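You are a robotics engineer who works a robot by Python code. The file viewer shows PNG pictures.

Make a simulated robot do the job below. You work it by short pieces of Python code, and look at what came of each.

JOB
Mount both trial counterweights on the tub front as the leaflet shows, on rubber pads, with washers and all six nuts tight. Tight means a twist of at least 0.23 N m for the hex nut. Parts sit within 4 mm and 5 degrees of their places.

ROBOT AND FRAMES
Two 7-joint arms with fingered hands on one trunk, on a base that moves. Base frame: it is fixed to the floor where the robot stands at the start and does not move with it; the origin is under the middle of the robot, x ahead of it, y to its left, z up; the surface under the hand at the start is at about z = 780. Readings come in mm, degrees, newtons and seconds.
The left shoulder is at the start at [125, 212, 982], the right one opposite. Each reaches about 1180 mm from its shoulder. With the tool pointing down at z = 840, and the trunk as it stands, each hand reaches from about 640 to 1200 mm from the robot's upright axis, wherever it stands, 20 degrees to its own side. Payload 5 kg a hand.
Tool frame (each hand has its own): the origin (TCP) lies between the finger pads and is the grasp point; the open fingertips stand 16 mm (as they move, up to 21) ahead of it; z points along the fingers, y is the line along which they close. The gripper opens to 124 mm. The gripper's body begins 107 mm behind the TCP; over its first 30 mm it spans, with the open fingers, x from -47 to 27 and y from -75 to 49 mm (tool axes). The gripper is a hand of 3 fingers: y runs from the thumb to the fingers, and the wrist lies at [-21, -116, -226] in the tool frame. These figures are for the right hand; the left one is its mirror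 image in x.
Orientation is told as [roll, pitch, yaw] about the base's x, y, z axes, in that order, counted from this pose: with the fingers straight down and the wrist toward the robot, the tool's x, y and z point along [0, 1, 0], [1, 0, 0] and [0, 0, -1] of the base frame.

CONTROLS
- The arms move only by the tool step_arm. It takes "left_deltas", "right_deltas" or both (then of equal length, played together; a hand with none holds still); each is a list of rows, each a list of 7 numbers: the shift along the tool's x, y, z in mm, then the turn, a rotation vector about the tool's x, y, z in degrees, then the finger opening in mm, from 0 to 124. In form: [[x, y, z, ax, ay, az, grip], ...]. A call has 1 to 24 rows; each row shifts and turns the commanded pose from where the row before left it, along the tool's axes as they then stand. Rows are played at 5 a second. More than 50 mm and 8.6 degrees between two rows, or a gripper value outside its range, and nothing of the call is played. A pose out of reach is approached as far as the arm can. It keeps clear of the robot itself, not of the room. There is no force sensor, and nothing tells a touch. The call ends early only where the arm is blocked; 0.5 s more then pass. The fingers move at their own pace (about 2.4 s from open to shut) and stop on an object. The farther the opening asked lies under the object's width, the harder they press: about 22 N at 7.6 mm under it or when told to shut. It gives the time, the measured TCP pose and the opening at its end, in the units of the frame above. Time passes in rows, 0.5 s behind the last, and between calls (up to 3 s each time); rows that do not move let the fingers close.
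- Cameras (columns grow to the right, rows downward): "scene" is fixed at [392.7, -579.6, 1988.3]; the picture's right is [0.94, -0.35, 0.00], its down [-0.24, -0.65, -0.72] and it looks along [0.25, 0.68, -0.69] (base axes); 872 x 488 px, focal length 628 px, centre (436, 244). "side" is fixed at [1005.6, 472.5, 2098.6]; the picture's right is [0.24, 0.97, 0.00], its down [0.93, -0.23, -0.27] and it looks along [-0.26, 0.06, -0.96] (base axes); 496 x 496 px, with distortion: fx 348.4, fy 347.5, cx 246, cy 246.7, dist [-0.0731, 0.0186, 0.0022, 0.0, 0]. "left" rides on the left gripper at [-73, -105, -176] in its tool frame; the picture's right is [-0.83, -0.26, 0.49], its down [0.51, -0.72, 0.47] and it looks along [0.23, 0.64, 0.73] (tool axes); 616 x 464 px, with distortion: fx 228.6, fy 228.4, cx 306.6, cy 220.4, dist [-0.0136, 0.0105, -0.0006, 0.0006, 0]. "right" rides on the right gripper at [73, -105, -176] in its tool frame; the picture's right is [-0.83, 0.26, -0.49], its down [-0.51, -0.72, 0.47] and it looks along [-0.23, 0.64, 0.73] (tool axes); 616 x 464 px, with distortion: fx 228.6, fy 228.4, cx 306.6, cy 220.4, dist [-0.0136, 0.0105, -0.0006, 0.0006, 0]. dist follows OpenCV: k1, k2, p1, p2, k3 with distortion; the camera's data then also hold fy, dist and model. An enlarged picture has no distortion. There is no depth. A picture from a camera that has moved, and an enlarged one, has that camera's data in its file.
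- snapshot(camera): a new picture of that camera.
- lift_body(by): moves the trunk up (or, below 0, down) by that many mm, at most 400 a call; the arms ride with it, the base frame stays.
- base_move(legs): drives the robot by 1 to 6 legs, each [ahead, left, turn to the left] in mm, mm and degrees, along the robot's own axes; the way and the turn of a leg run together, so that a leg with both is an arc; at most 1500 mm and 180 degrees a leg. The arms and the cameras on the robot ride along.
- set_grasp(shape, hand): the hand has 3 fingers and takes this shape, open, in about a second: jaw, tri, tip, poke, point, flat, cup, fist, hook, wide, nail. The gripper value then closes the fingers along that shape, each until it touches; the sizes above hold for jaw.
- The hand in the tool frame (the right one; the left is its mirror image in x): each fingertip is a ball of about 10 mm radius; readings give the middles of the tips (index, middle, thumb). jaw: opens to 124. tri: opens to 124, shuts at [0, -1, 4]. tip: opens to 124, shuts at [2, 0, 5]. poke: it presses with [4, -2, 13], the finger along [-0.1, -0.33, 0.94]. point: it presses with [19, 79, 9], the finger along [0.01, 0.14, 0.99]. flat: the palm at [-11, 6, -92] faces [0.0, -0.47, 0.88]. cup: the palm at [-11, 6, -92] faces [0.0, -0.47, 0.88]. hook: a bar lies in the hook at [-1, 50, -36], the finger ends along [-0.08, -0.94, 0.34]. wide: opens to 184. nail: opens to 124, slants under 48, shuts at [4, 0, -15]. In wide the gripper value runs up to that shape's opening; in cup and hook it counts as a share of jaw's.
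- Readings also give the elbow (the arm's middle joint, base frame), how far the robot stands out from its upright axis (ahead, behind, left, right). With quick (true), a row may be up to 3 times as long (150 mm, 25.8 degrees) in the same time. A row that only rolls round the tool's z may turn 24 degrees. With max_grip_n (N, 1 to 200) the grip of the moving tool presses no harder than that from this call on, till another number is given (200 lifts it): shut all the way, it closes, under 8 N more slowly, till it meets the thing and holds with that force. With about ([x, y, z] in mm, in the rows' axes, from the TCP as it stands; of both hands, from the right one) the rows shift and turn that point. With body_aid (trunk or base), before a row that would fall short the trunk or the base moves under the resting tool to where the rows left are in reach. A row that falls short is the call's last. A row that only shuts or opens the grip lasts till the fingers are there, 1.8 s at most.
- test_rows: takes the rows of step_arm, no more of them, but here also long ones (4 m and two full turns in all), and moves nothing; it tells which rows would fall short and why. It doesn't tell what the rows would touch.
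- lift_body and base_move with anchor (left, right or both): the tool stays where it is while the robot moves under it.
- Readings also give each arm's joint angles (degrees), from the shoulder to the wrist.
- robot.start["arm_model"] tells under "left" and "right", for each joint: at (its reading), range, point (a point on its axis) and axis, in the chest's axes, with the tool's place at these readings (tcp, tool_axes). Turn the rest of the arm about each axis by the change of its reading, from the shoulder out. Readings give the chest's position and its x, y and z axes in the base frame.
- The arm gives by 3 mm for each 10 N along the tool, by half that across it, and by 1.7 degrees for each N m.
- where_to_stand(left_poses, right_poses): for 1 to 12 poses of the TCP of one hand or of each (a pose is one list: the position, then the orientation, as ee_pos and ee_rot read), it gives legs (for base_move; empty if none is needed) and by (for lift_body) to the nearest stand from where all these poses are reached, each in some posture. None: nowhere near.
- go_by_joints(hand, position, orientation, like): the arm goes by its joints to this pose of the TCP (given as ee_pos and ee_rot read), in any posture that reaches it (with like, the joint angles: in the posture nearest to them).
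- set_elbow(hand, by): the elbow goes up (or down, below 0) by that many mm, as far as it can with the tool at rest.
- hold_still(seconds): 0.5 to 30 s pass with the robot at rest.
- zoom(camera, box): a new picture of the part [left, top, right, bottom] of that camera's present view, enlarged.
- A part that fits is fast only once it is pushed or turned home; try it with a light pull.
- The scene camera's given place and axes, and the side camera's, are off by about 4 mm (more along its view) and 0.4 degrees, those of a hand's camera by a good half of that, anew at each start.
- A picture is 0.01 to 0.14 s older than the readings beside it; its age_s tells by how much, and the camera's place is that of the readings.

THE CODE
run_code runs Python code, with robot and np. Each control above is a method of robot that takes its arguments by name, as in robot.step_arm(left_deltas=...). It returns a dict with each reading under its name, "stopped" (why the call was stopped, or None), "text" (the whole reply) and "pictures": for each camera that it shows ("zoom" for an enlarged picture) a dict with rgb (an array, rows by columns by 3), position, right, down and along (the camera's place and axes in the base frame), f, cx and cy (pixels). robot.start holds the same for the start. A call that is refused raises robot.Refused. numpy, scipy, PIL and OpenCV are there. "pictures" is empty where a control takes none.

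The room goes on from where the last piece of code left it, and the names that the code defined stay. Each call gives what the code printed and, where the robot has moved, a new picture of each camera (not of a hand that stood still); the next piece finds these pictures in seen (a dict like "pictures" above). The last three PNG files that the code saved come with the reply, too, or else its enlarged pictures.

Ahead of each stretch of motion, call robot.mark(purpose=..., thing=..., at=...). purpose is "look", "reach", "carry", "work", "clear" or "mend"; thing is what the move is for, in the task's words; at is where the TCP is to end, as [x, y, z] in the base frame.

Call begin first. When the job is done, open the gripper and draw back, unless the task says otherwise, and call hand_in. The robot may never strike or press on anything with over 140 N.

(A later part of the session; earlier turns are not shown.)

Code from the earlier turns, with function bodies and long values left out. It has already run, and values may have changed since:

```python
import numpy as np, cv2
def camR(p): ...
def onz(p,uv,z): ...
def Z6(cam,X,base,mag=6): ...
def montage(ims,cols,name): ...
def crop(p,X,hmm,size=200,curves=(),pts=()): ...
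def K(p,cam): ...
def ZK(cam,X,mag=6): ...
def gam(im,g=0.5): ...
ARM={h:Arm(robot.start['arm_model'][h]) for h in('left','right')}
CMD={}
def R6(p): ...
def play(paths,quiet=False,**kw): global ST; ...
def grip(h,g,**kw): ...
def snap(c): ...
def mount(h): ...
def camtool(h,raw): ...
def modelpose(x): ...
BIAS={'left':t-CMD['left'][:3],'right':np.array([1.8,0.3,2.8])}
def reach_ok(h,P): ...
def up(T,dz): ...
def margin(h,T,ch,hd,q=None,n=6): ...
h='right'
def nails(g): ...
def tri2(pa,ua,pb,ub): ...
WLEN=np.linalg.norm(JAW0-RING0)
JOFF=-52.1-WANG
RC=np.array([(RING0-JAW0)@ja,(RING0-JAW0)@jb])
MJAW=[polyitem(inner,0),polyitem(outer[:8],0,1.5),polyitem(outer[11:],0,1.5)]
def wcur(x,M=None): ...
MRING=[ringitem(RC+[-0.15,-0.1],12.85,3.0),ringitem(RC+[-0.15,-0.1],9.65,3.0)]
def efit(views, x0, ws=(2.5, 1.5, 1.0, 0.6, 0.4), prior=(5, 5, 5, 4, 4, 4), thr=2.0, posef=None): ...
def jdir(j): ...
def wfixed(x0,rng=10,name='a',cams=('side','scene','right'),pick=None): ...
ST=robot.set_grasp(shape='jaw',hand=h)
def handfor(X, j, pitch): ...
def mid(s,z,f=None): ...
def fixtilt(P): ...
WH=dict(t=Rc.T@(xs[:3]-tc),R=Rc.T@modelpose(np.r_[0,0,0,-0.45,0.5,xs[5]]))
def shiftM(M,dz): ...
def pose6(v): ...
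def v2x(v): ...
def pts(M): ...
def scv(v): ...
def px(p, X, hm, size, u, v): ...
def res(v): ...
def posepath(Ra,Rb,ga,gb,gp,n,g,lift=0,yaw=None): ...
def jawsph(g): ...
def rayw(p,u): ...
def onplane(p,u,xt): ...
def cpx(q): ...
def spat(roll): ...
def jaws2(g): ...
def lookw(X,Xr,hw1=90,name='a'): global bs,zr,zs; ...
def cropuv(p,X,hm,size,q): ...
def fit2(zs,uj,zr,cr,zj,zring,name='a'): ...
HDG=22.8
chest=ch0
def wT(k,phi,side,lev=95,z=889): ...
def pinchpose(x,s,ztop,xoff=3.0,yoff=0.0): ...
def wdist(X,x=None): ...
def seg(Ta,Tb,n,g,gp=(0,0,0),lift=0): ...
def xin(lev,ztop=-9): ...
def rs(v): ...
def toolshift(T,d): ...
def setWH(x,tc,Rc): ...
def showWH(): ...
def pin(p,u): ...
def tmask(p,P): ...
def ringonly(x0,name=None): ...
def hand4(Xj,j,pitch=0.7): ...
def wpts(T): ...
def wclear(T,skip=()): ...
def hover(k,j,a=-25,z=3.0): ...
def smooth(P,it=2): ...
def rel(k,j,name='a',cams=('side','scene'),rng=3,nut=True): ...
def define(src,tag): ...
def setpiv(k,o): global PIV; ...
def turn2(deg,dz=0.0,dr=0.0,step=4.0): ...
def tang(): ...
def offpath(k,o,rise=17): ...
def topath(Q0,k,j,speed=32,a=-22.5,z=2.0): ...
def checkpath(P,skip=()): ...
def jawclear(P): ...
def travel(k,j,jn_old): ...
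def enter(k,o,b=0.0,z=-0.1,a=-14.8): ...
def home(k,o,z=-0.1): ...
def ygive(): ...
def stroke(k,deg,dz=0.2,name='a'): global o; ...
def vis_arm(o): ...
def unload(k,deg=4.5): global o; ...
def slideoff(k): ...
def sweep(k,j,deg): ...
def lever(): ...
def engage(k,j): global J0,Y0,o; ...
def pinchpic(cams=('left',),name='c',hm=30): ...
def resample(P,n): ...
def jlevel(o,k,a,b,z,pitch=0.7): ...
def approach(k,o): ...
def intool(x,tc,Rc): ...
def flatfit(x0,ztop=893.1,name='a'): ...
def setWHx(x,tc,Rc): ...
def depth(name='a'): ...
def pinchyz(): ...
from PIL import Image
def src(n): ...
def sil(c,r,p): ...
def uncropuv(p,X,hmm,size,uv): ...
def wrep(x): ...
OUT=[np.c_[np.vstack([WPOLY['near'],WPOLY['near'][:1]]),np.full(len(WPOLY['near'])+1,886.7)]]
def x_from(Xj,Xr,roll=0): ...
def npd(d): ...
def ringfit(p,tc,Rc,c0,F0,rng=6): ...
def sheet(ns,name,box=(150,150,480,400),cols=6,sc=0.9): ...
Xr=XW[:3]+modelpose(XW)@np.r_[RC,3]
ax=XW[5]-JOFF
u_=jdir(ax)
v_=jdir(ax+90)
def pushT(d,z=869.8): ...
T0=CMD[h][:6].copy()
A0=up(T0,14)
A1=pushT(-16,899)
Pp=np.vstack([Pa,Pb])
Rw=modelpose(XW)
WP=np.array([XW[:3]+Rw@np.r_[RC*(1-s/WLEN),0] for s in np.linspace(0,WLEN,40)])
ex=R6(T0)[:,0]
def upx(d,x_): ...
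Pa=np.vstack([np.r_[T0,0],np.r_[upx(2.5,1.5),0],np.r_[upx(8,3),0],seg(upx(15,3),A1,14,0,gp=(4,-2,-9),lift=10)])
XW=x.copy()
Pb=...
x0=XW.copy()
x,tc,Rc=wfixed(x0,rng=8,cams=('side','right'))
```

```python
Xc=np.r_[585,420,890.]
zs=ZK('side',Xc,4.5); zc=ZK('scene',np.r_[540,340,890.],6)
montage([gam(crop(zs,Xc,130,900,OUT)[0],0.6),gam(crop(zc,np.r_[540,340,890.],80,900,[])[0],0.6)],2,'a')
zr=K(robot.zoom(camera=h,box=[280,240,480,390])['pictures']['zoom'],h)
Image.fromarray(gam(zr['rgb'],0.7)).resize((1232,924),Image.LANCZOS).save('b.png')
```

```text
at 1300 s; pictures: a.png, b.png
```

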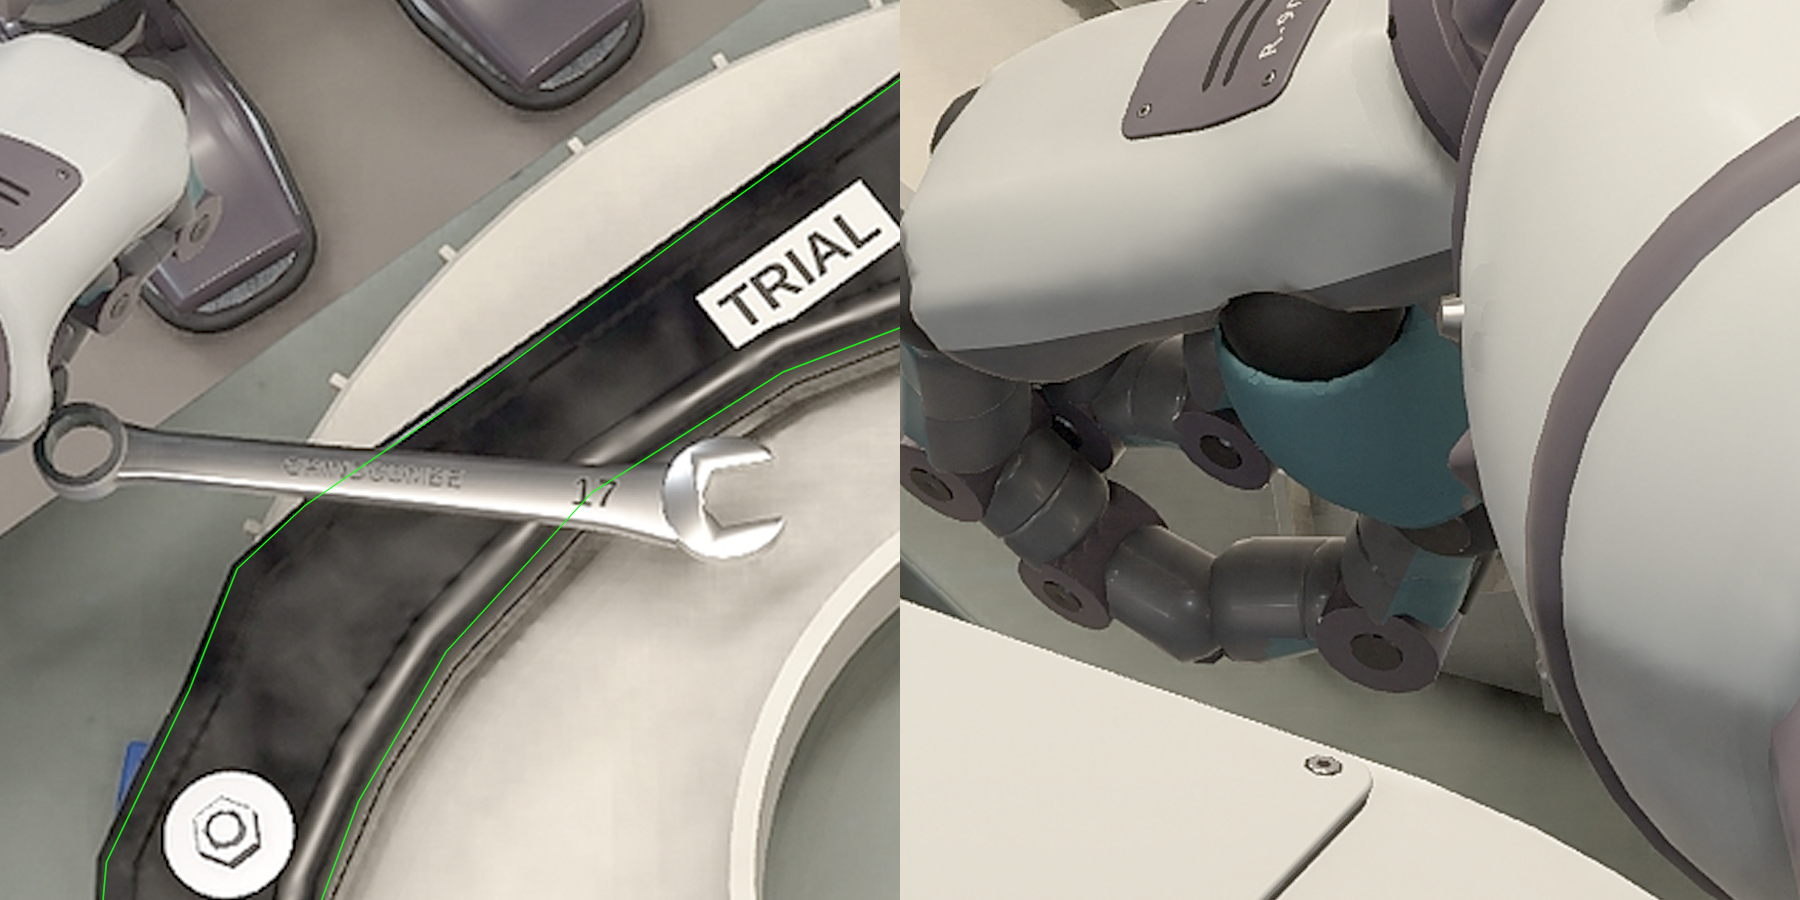

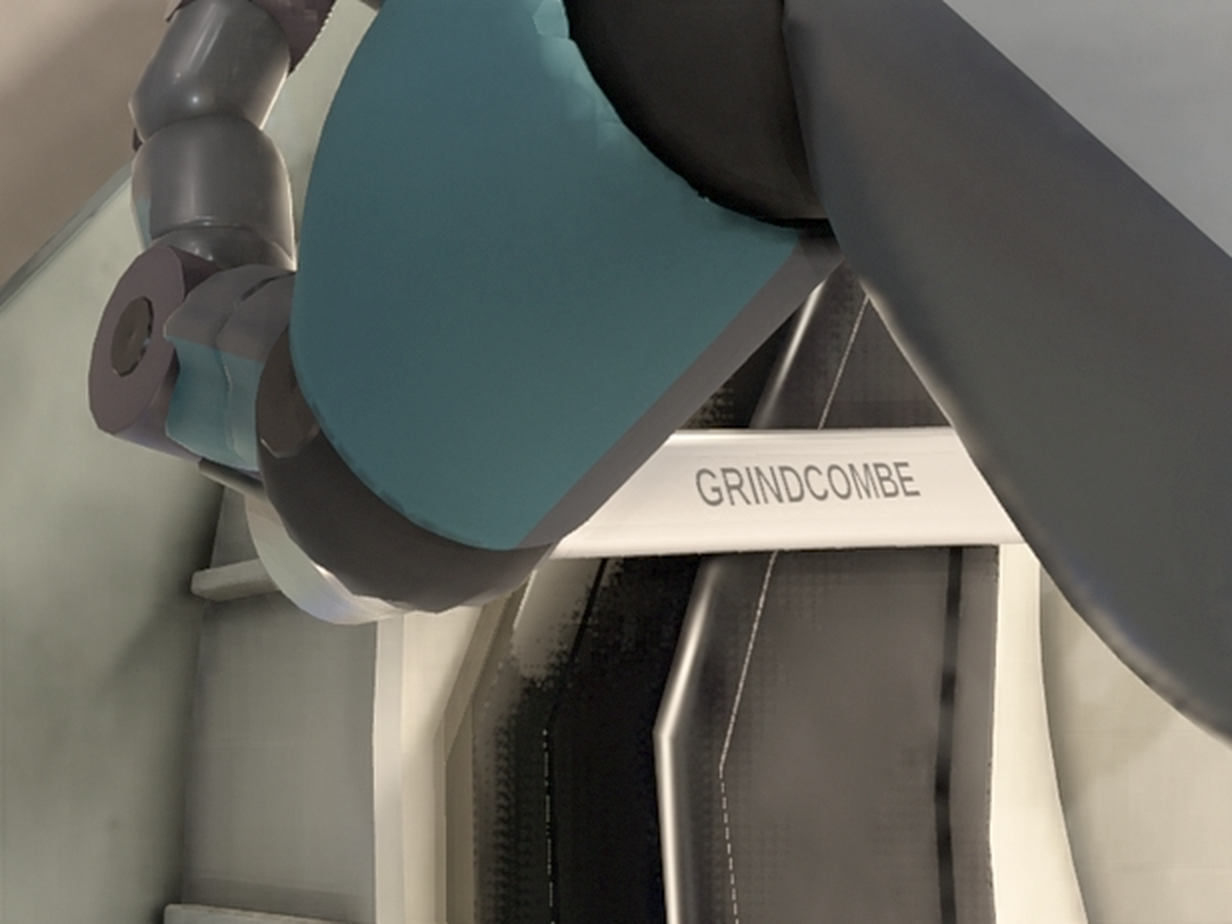

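```python
Xj=onz(zs,cropuv(zs,Xc,130,900,(733,494)),892.3)[0]; Xr=onz(zs,cropuv(zs,Xc,130,900,(82,445)),894)[0]; print(Xj.round(1),Xr.round(1),np.linalg.norm(Xj-Xr))
x0=x_from(Xj,Xr)
za=ZK('side',Xj,6); zb=ZK('side',Xr,6)
x,fr,info=efit([(za,MJAW,0.3,None),(zb,MRING,0.3,None)],x0,ws=(2.0,1.5,1,0.7,0.5),prior=(3,3,0.3,0.3,0.3,3)); print(x.round(1),fr)
tc,Rc=camtool(h,snap(h)); wrep(x); Xr=x[:3]+modelpose(x)@np.r_[RC,3]; print('ring in tool',(Rc.T@(Xr-tc)).round(1))
montage([gam(crop(za,x[:3],30,550,wcur(x))[0],0.7),gam(crop(zb,Xr,30,550,wcur(x))[0],0.7)],2,'a')
XW=x.copy()
for s in (84,):
    G=leanpinch(XW,s,3,-1.7,-9.4); G[5]%=360; print(s,G.round(1),margin(h,G,chest,HDG))
print(ARM[h].rng)
```

```text
[618.5 496.3 892.3] [559.3 317.7 894. ] 188.12800111202696
[618.8 495.3 892.3   0.3  -1.2  85.5] 0.8636363636363636
roll 1.1 pitch 0.7 axis 71.3
70 [884.9 885.  885.2] [10.4  5.9  1.4] top in tool [-91.3 -11.4 -20.4]
76 [885.  885.1 885.2] [ 6.4  1.9 -2.6] top in tool [-96.8  -9.  -20.5]
82 [885.1 885.2 885.3] [ 2.5 -2.  -6.5] top in tool [-102.3   -6.6  -20.6]
88 [885.2 885.3 885.4] [ -1.5  -6.  -10.5] top in tool [-107.8   -4.3  -20.6]
94 [885.2 885.3 885.5] [ -5.4  -9.9 -14.4] top in tool [-113.3   -1.9  -20.7]
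100 [885.3 885.4 885.5] [ -9.4 -13.9 -18.4] top in tool [-118.8    0.5  -20.7]
106 [885.4 885.5 885.6] [-13.3 -17.8 -22.3] top in tool [-124.3    2.9  -20.8]
112 [885.5 885.6 885.7] [-17.3 -21.8 -26.2] top in tool [-129.8    5.3  -20.9]
118 [885.5 885.6 885.8] [-21.2 -24.8 -21.3] top in tool [-135.3    7.7  -20.9]
124 [885.6 885.7 885.8] [-23.4 -20.  -16.5] top in tool [-140.8   10.1  -21. ]
ring in tool [-27.  -39.2 -23.2]
84 [585.2 401.  880.9   1.6   2.6 161.3] (37, array([ 94.03,  53.85, -87.8 , 107.74, 115.63, -78.42, -91.65]))
[[ -66.  170.]
 [ -23.  147.]
 [-147.  147.]
 [   2.  144.]
 [-164.  164.]
 [-115.  115.]
 [-172.  172.]]
at 1304 s; pictures: a.png
```

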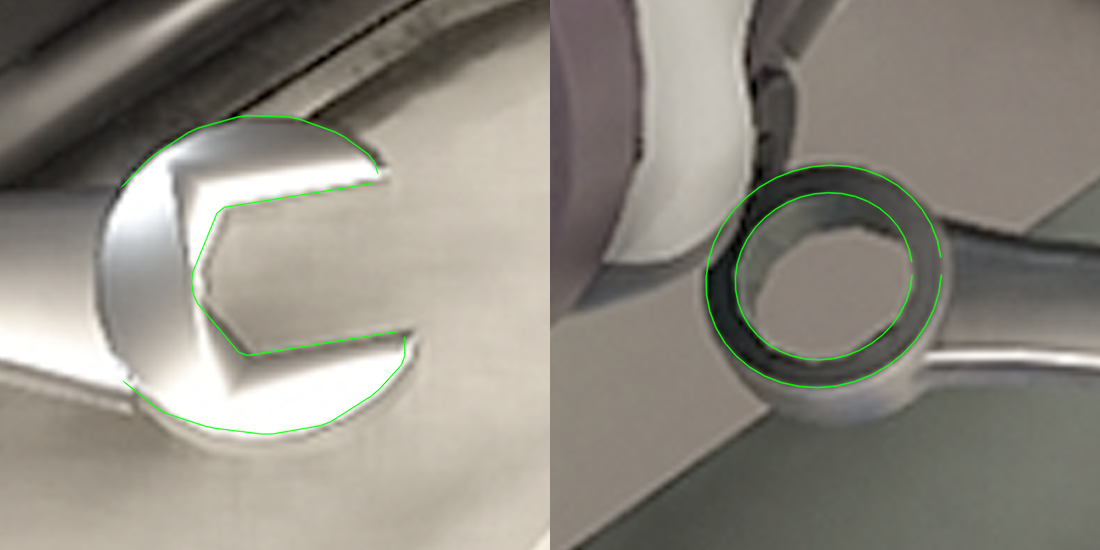

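```python
XF=XW.copy(); XF[3:5]=0; XF[2]=892.3
G=leanpinch(XF,83,2.5,-1.7,-9.4); G[5]%=360; H1=up(G,15)
T0=CMD[h][:6].copy(); ex=R6(T0)[:,0]
P=np.vstack([np.r_[T0,0],np.r_[upx(2,4),0],np.r_[upx(10,8),3],np.r_[upx(22,8),8],seg(upx(33,6),H1,6,[12,18,24,29,29,29,29],gp=(4,-2,-9),lift=5)])
reach_ok(h,P)
Rw=modelpose(XW); WP=np.array([XW[:3]+Rw@np.r_[RC*(1-s/WLEN),0] for s in np.linspace(0,WLEN,40)])
for q in P:
    R=R6(q[:6]); print(round(min(np.linalg.norm(WP-(q[:3]+BIAS[h]+R@np.array(n[:3])),axis=1).min()-n[3] for n in nails(q[6])),1),end=' ')
robot.mark(purpose='reach',thing='wrench',at=[float(v) for v in H1[:3].round(0)])
play({h:P},max_grip_n=200)
x,tc,Rc=wfixed(XW,rng=6,cams=('side','right'),name=None); setWH(x,tc,Rc); showWH()
for i in range(2): xd=depth(name='b')
print(xd.round(2))
```

```text
11.5 15.8 22.0 28.3 34.4 26.3 22.7 19.3 18.5 20.1 22.3 t 1309.2 right at [582.8  398.7  895.8    0.64   2.53 161.3 ] err [-2.13 -1.2  -1.28 -0.16  0.16  0.  ] grip 28.6 tips [[4.0, 24.0, -13.8], [-12.0, -4.7, -56.7], [3.9, -25.2, -17.4]] q [111.3, 52.9, -107.7, 109.0, 124.0, -70.8, -94.9] elbow [599.9, -25.0, 1255.9]
   side jaw 0.87 [ 1.  -0.1 -0.3]
   side ring 0.72 [ 0.6 -0.3 -0.2]
   right jaw 0.36 [1.6 1.7 1.5]
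   right ring 0.82 [ 0.5  2.5 -0. ]
wrench [623.77 495.58 908.27   3.9   -3.26  84.32] ring [559.97 318.48 895.54] fit 0.64 in tool jaw [-103.8   -7.2  -12.1] ring [84.4 -4.   1.3]
   lever 108.7 top at pinch y -5.55 z -2.27 | droop(jaw down) -5.0 swivel -0.9 roll 4.5
ring in tool [84.28 -3.71  2.21] roll 4.30 pitch corr -5.00 radii [12.87  9.63] rms 0.04
jaw [-104.26   -6.55   -4.18] score 0.23 0.26
   lever 108.9 top at pinch y -5.07 z 1.63 | droop(jaw down) -2.8 swivel -0.8 roll 4.3
ring in tool [84.27 -3.73  2.2 ] roll 4.38 pitch corr -2.80 radii [12.87  9.63] rms 0.04
jaw [-104.39   -4.48    2.83] score 0.57 0.52
   lever 108.9 top at pinch y -4.21 z 4.59 | droop(jaw down) -0.7 swivel -0.2 roll 4.4
[620.69 497.2  893.48  -0.02  -1.78  85.32]
at 1309 s; pictures: scene, right, side, b.png
```

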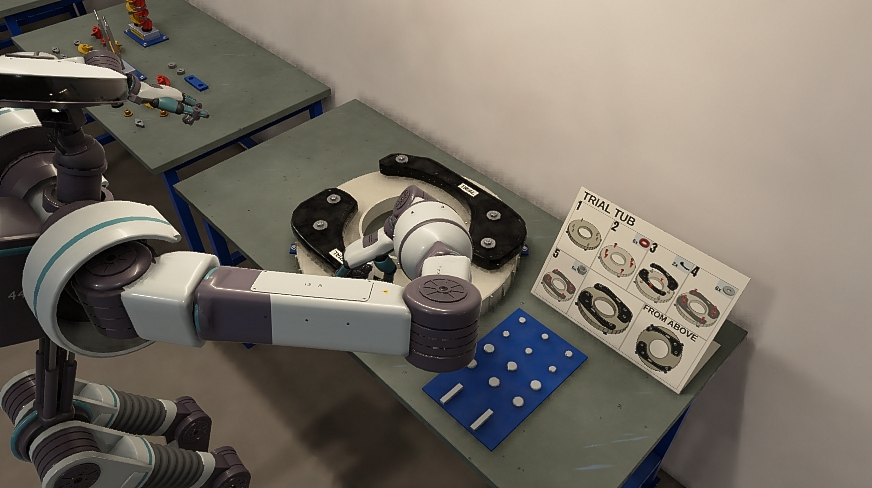

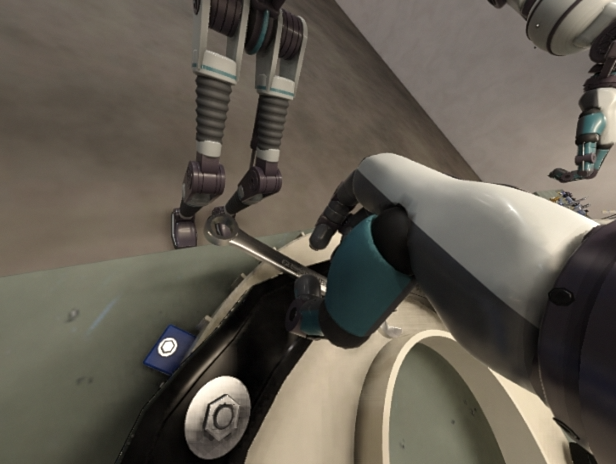

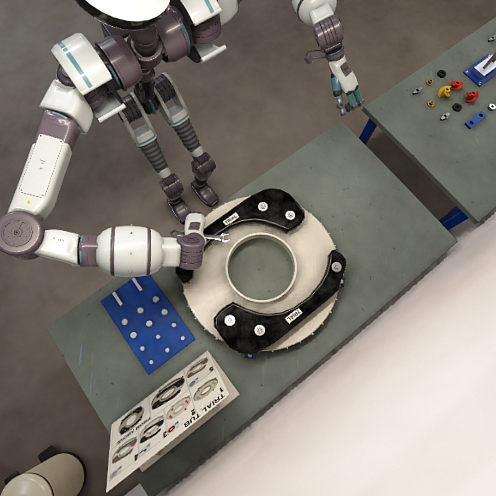

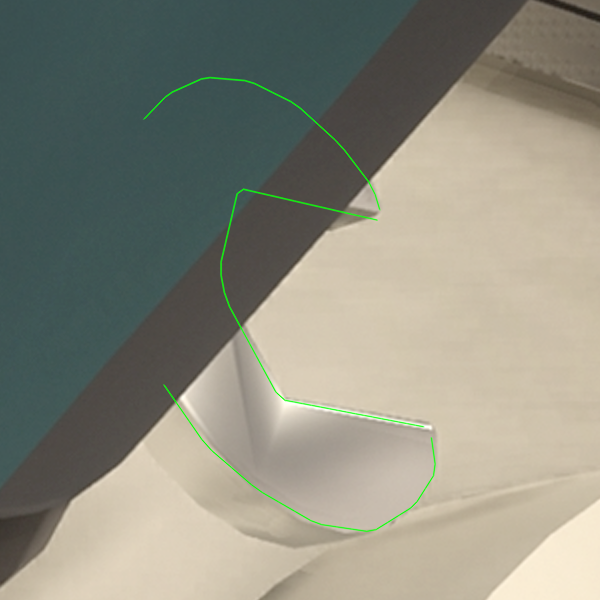

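```python
for i in range(2): xd=depth(name='b')
print(xd.round(2)); XL=xd.copy()
# knuckle from the two stored views at the push pose
Xk,e=tri2(zc,cropuv(zc,np.r_[540,340,890.],80,900,(478,651)),zr,(130/2,336/2))
Rp=camR(zr).T@mount(h)[1]; tp=zr['position']-Rp@mount(h)[0]
print('knuckle face centre in tool',(Rp.T@(Xk-tp)).round(1),e)
raw=snap(h); tc,Rc=camtool(h,raw); Xc=tc+Rc@[5,-3,-10]
zc2=ZK('scene',Xc,6); Image.fromarray(gam(crop(zc2,Xc,60,1000,[])[0],0.55)).save('a.png')
```

```text
ring in tool [84.27 -3.76  2.14] roll 4.37 pitch corr -0.70 radii [12.87  9.63] rms 0.04
jaw [-104.39   -4.87    2.39] score 0.63 0.60
   lever 108.9 top at pinch y -4.39 z 4.37 | droop(jaw down) -0.8 swivel -0.3 roll 4.4
ring in tool [84.27 -3.74  2.18] roll 4.35 pitch corr -0.85 radii [12.87  9.63] rms 0.04
jaw [-104.4    -4.75    2.61] score 0.61 0.62
   lever 108.9 top at pinch y -4.33 z 4.49 | droop(jaw down) -0.8 swivel -0.2 roll 4.4
[620.95 497.12 893.68   0.04  -1.77  85.24]
knuckle face centre in tool [ 10.3 -38.7 -27.7] 0.9100456457713643
at 1309 s; pictures: b.png, a.png
```

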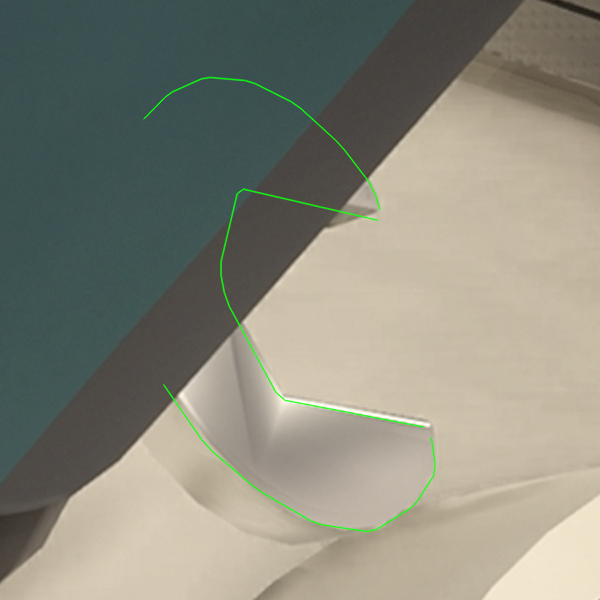

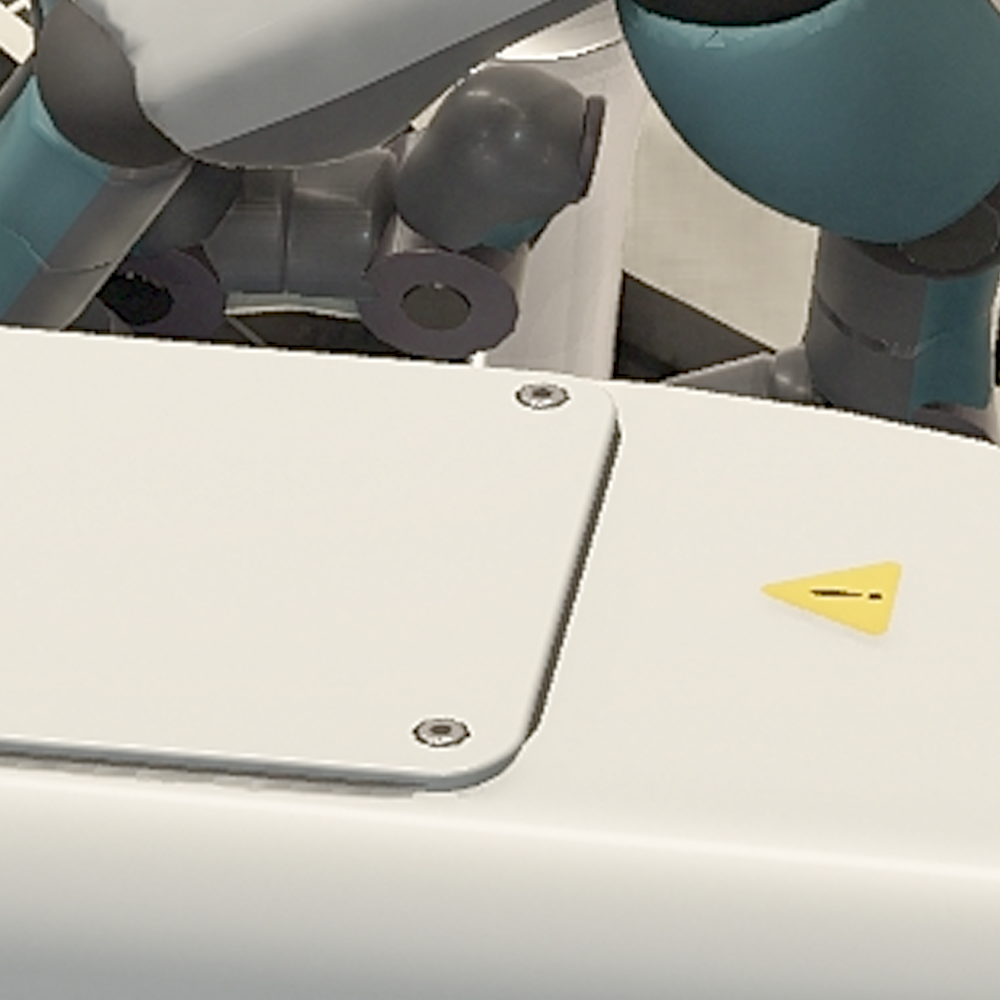

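```python
yz=pinchyz(); d=np.array([-(lever()-105.5),yz[0]+1.7,yz[1]+9.3]); print(d)
T0=CMD[h][:6].copy(); G=toolshift(T0,d)
robot.mark(purpose='reach',thing='wrench',at=[float(v) for v in G[:3].round(0)])
P=np.array([np.r_[toolshift(T0,d*np.array([a,a,b])),29] for a,b in ((0,0),(0.5,0.25),(0.9,0.55),(1,0.8),(1,0.94),(1,1))])
play({h:P})
raw=snap(h); tc,Rc=camtool(h,raw); setWH(XL,tc,Rc); showWH()
for i in range(3): xd=depth(name='b')
print(xd.round(2))
Xc=tc+Rc@[5,-3,-10]
z=K(Z6(h,Xc,K(snap(h),h),5),h)
Image.fromarray(gam(crop(z,Xc,35,1000,[])[0],0.6)).save('a.png')
```

```text
[-3.41 -2.63 13.79]
t 1310.4 right at [587.2  400.6  884.8    0.81   2.37 161.1 ] err [-0.74 -1.88  1.61  0.01 -0.   -0.2 ] grip 28.6 tips [[4.0, 24.0, -13.8], [-12.0, -4.7, -56.7], [3.9, -25.2, -17.4]] q [110.6, 52.1, -108.5, 107.7, 123.7, -69.9, -96.0] elbow [605.6, -21.8, 1252.7]
   lever 107.2 top at pinch y 0.36 z -8.59 | droop(jaw down) -0.8 swivel -0.2 roll 4.2
ring in tool [87.96  0.21 -9.93] roll 4.35 pitch corr -0.71 radii [12.87  9.63] rms 0.04
jaw [-100.7    -0.2    -8.72] score 0.60 0.55
   lever 105.2 top at pinch y -0.13 z -7.33 | droop(jaw down) -0.5 swivel -0.1 roll 4.4
ring in tool [87.96  0.21 -9.92] roll 4.35 pitch corr -0.47 radii [12.87  9.63] rms 0.04
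jaw [-100.71   -0.17   -8.68] score 0.63 0.57
   lever 105.2 top at pinch y -0.11 z -7.31 | droop(jaw down) -0.5 swivel -0.0 roll 4.3
ring in tool [87.96  0.22 -9.9 ] roll 4.34 pitch corr -0.47 radii [12.87  9.63] rms 0.04
jaw [-100.71   -0.27   -8.85] score 0.60 0.57
   lever 105.2 top at pinch y -0.15 z -7.37 | droop(jaw down) -0.6 swivel -0.1 roll 4.3
[620.53 495.18 892.13  -0.15  -1.85  85.37]
at 1310 s; pictures: scene, right, side, b.png, a.png
```

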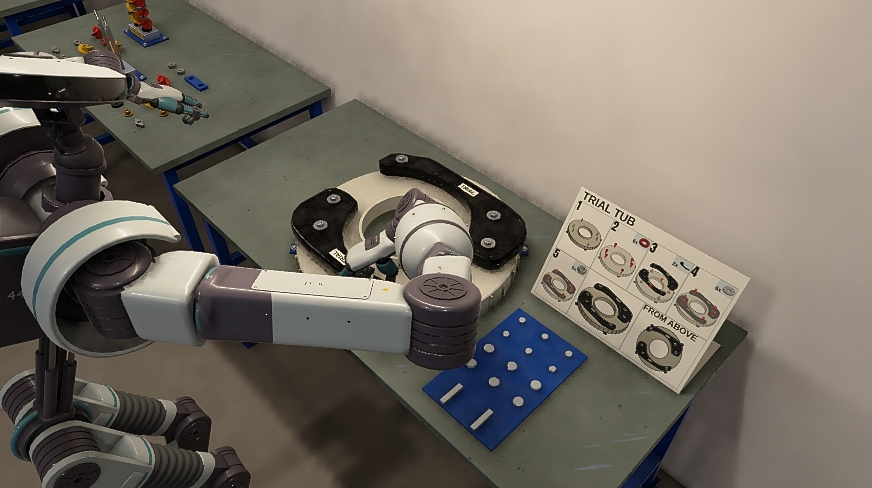

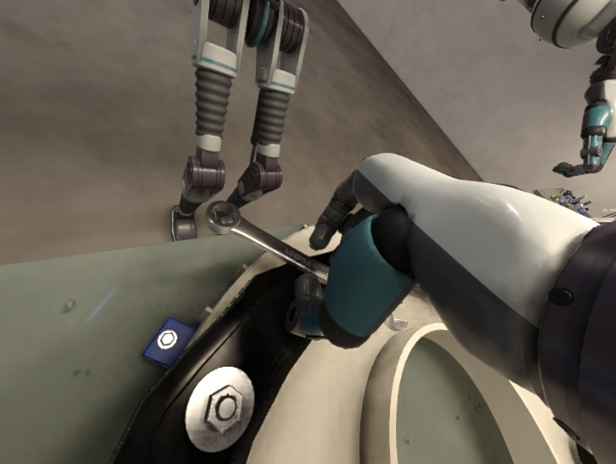

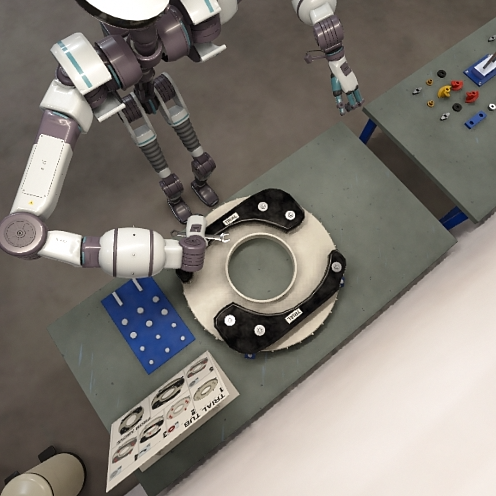

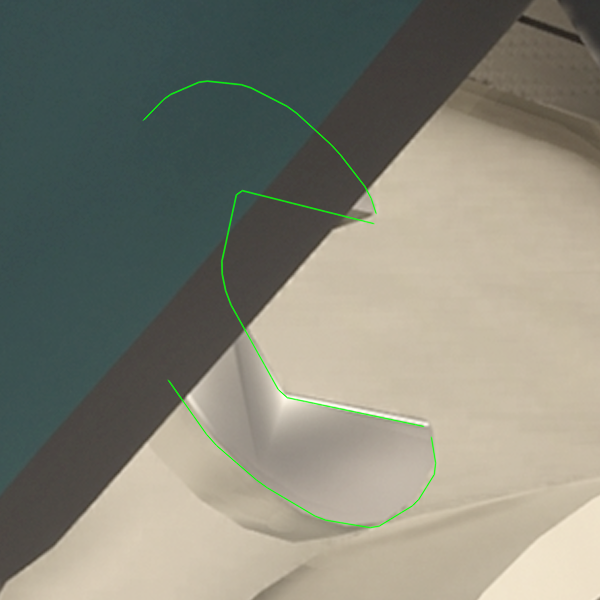

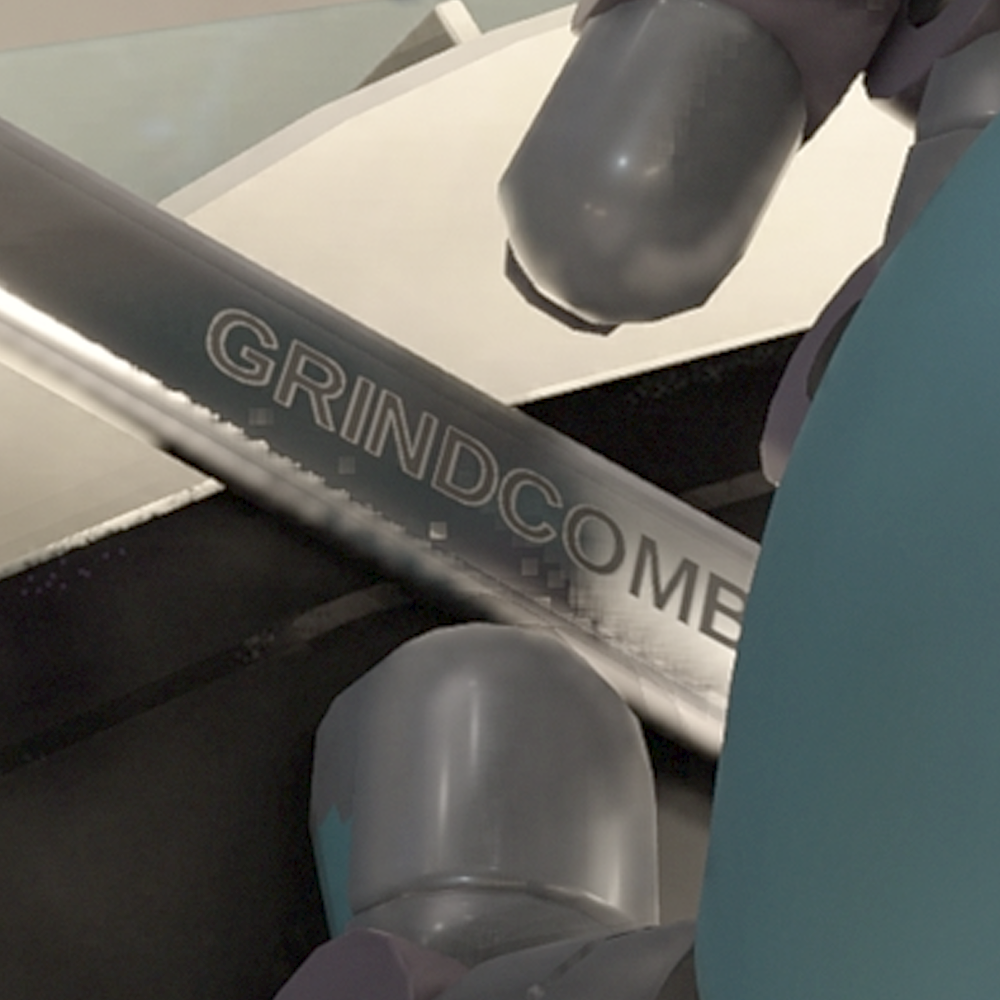

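```python
def adjust(y0,z0,g,lev=None):
    global xd
    yz=pinchyz(); d=np.array([0 if lev is None else -(lever()-lev),yz[0]-y0,yz[1]-z0]); print('move',d.round(2))
    T0=CMD[h][:6].copy(); play({h:np.array([np.r_[toolshift(T0,d*a),g] for a in (0,0.6,1)])})
    WH['t']=WH['t']-d
    for i in range(3): xd=depth(name='b')
robot.mark(purpose='reach',thing='wrench',at=[float(v) for v in toolshift(CMD[h],[0,1.5,2])[:3].round(0)])
adjust(-1.7,-9.35,29)
```

```text
move [0.   1.55 1.98]
t 1311.0 right at [587.7  401.1  883.     0.72   2.4  161.1 ] err [ 1.3  -1.91  1.72 -0.09  0.03 -0.2 ] grip 28.6 tips [[4.0, 24.0, -13.8], [-12.0, -4.7, -56.7], [3.9, -25.2, -17.4]] q [110.4, 52.0, -108.5, 107.8, 123.6, -69.8, -95.9] elbow [606.3, -22.0, 1253.1]
ring in tool [ 88.16  -1.05 -11.33] roll 4.41 pitch corr -0.53 radii [12.87  9.63] rms 0.04
jaw [-100.5    -1.4   -10.15] score 0.64 0.59
   lever 105.0 top at pinch y -1.36 z -8.75 | droop(jaw down) -0.5 swivel -0.0 roll 4.4
ring in tool [ 88.17  -1.01 -11.3 ] roll 4.35 pitch corr -0.43 radii [12.87  9.63] rms 0.04
jaw [-100.49   -1.42  -10.28] score 0.63 0.67
   lever 105.0 top at pinch y -1.35 z -8.78 | droop(jaw down) -0.6 swivel -0.1 roll 4.4
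ring in tool [ 88.17  -1.   -11.29] roll 4.34 pitch corr -0.46 radii [12.86  9.64] rms 0.04
jaw [-100.49   -1.44  -10.22] score 0.63 0.57
   lever 105.0 top at pinch y -1.35 z -8.75 | droop(jaw down) -0.6 swivel -0.1 roll 4.3
at 1311 s; pictures: scene, side, b.png
```

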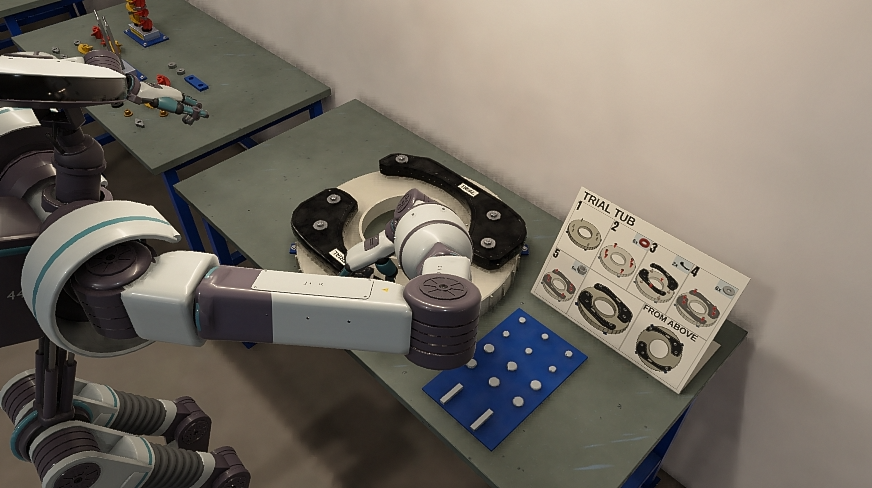

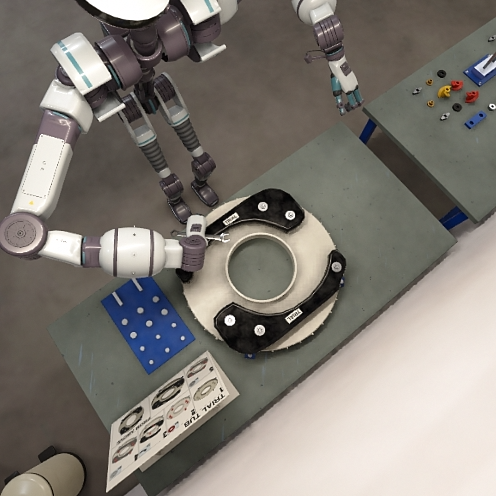

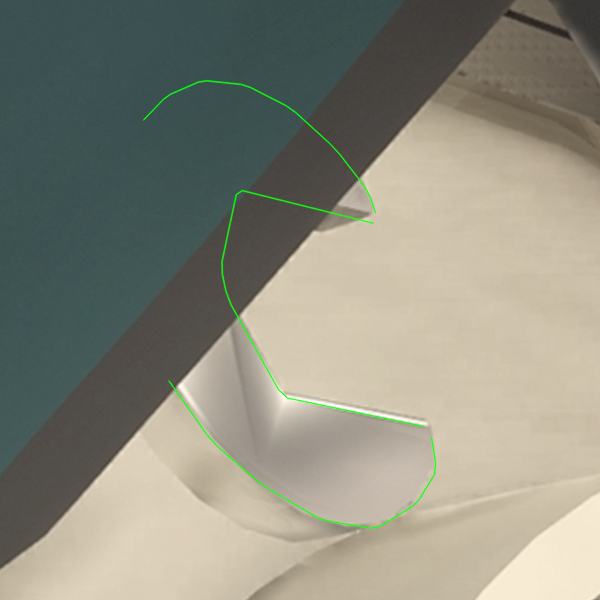

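```python
adjust(-1.5,-9.45,20)
raw=snap(h); tc,Rc=camtool(h,raw); Xc=tc+Rc@[5,-3,-10]
z=K(Z6(h,Xc,K(snap(h),h),5),h)
Image.fromarray(gam(crop(z,Xc,35,1000,[])[0],0.6)).save('a.png')
```

```text
move [0.   0.15 0.7 ]
t 1312.3 right at [587.9  403.2  881.7    0.77   2.27 161.2 ] err [ 1.67  0.14  1.11 -0.03 -0.1  -0.1 ] grip 20.0 tips [[4.6, 19.6, -15.0], [-12.8, -4.6, -57.2], [2.8, -21.1, -17.4]] q [110.3, 51.9, -108.5, 107.6, 123.5, -69.7, -95.8] elbow [607.5, -19.2, 1254.8]
ring in tool [ 88.66  -1.09 -12.29] roll 4.36 pitch corr -0.43 radii [12.86  9.64] rms 0.04
jaw [-100.     -1.56  -11.15] score 0.64 0.63
   lever 104.5 top at pinch y -1.45 z -9.72 | droop(jaw down) -0.6 swivel -0.1 roll 4.4
ring in tool [ 88.65  -1.12 -12.34] roll 4.40 pitch corr -0.43 radii [12.87  9.63] rms 0.04
jaw [-100.01   -1.47  -11.02] score 0.63 0.56
   lever 104.5 top at pinch y -1.43 z -9.69 | droop(jaw down) -0.5 swivel -0.0 roll 4.4
ring in tool [ 88.65  -1.11 -12.33] roll 4.40 pitch corr -0.40 radii [12.87  9.63] rms 0.04
jaw [-100.01   -1.63  -11.28] score 0.60 0.67
   lever 104.5 top at pinch y -1.50 z -9.80 | droop(jaw down) -0.6 swivel -0.1 roll 4.4
at 1312 s; pictures: scene, right, side, b.png, a.png
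```

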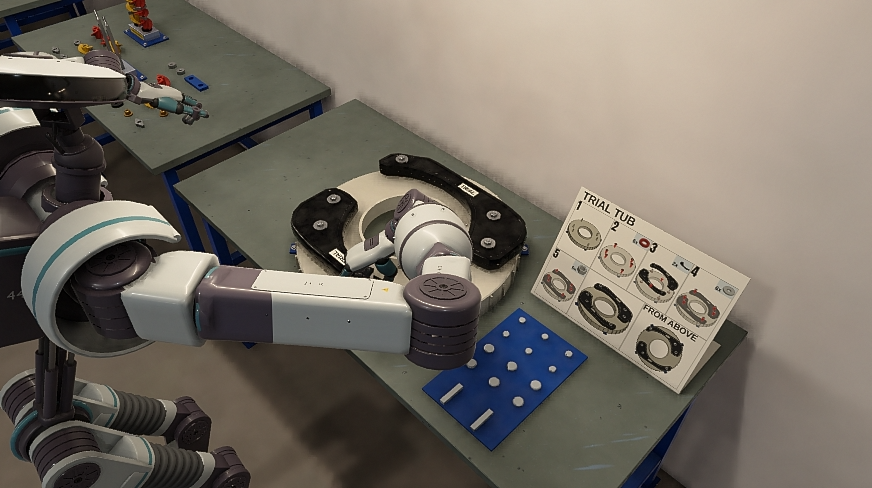

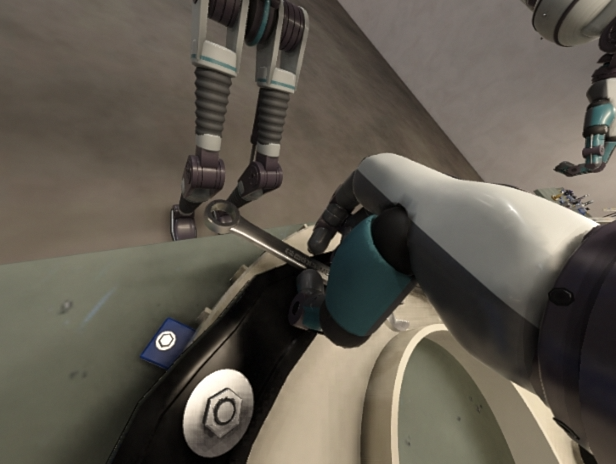

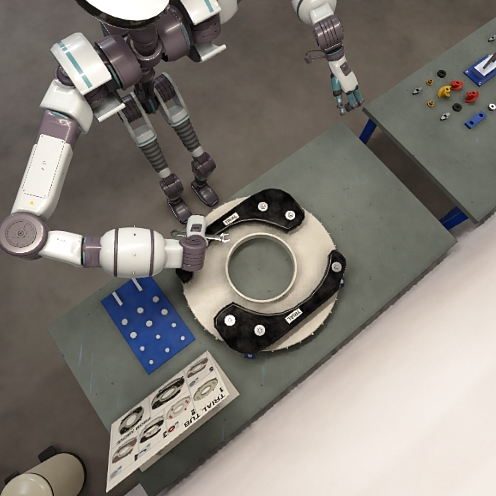

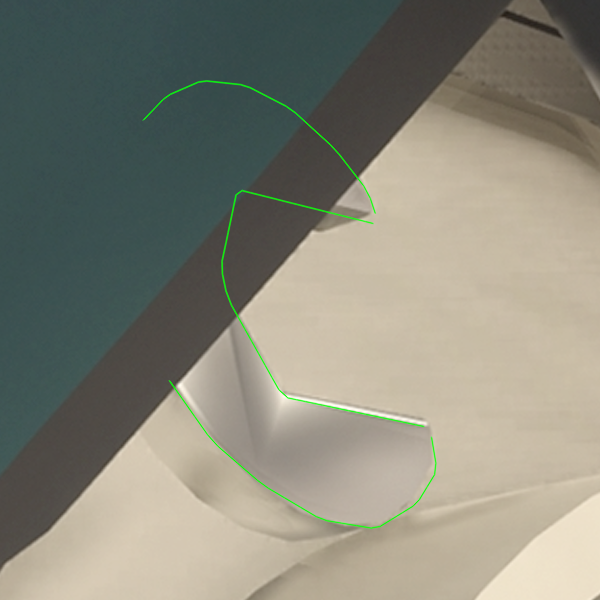

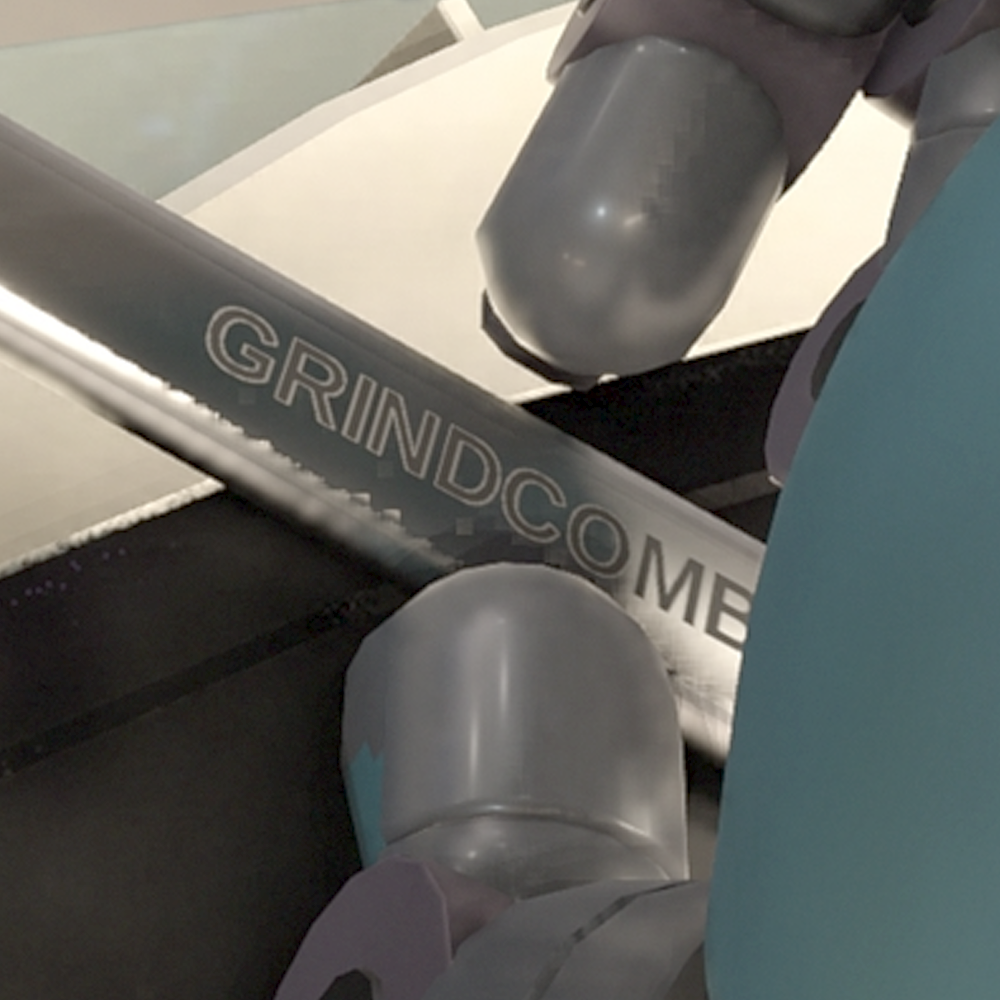

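```python
def look2(name='a',n=2):
    global xd
    for i in range(n): xd=depth(name='b')
    raw=snap(h); tc,Rc=camtool(h,raw); Xc=tc+Rc@[5,-3,-10]
    z=K(Z6(h,Xc,K(snap(h),h),5),h)
    Image.fromarray(gam(crop(z,Xc,35,800,[])[0],0.6)).save(name+'.png')
grip(h,13,max_grip_n=7)
print(ST[h+'_grip_width'],ST[h+'_fingertips'])
look2()
```

```text
t 1313.2 right at [587.   401.9  881.5    0.61   2.43 161.3 ] err [ 0.77 -1.16  0.91 -0.19  0.06 -0.  ] grip 14.5 tips [[5.7, 16.1, -16.5], [-12.9, -5.1, -62.9], [2.8, -16.0, -18.3]] q [110.3, 51.8, -108.5, 107.6, 123.5, -69.7, -95.8] elbow [607.5, -19.2, 1254.8]
14.5 [[5.7, 16.1, -16.5], [-12.9, -5.1, -62.9], [2.8, -16.0, -18.3]]
ring in tool [ 89.65   1.2  -12.72] roll 5.80 pitch corr -0.28 radii [12.87  9.63] rms 0.05
jaw [-99.    -0.77 -12.21] score 0.57 0.65
   lever 103.5 top at pinch y 0.10 z -10.46 | droop(jaw down) -0.8 swivel -0.5 roll 5.8
ring in tool [ 89.65   1.2  -12.72] roll 5.80 pitch corr -0.45 radii [12.87  9.63] rms 0.04
jaw [-99.    -0.52 -11.24] score 0.59 0.69
   lever 103.5 top at pinch y 0.22 z -10.02 | droop(jaw down) -0.5 swivel -0.4 roll 5.8
at 1313 s; pictures: scene, right, side, b.png, a.png
```

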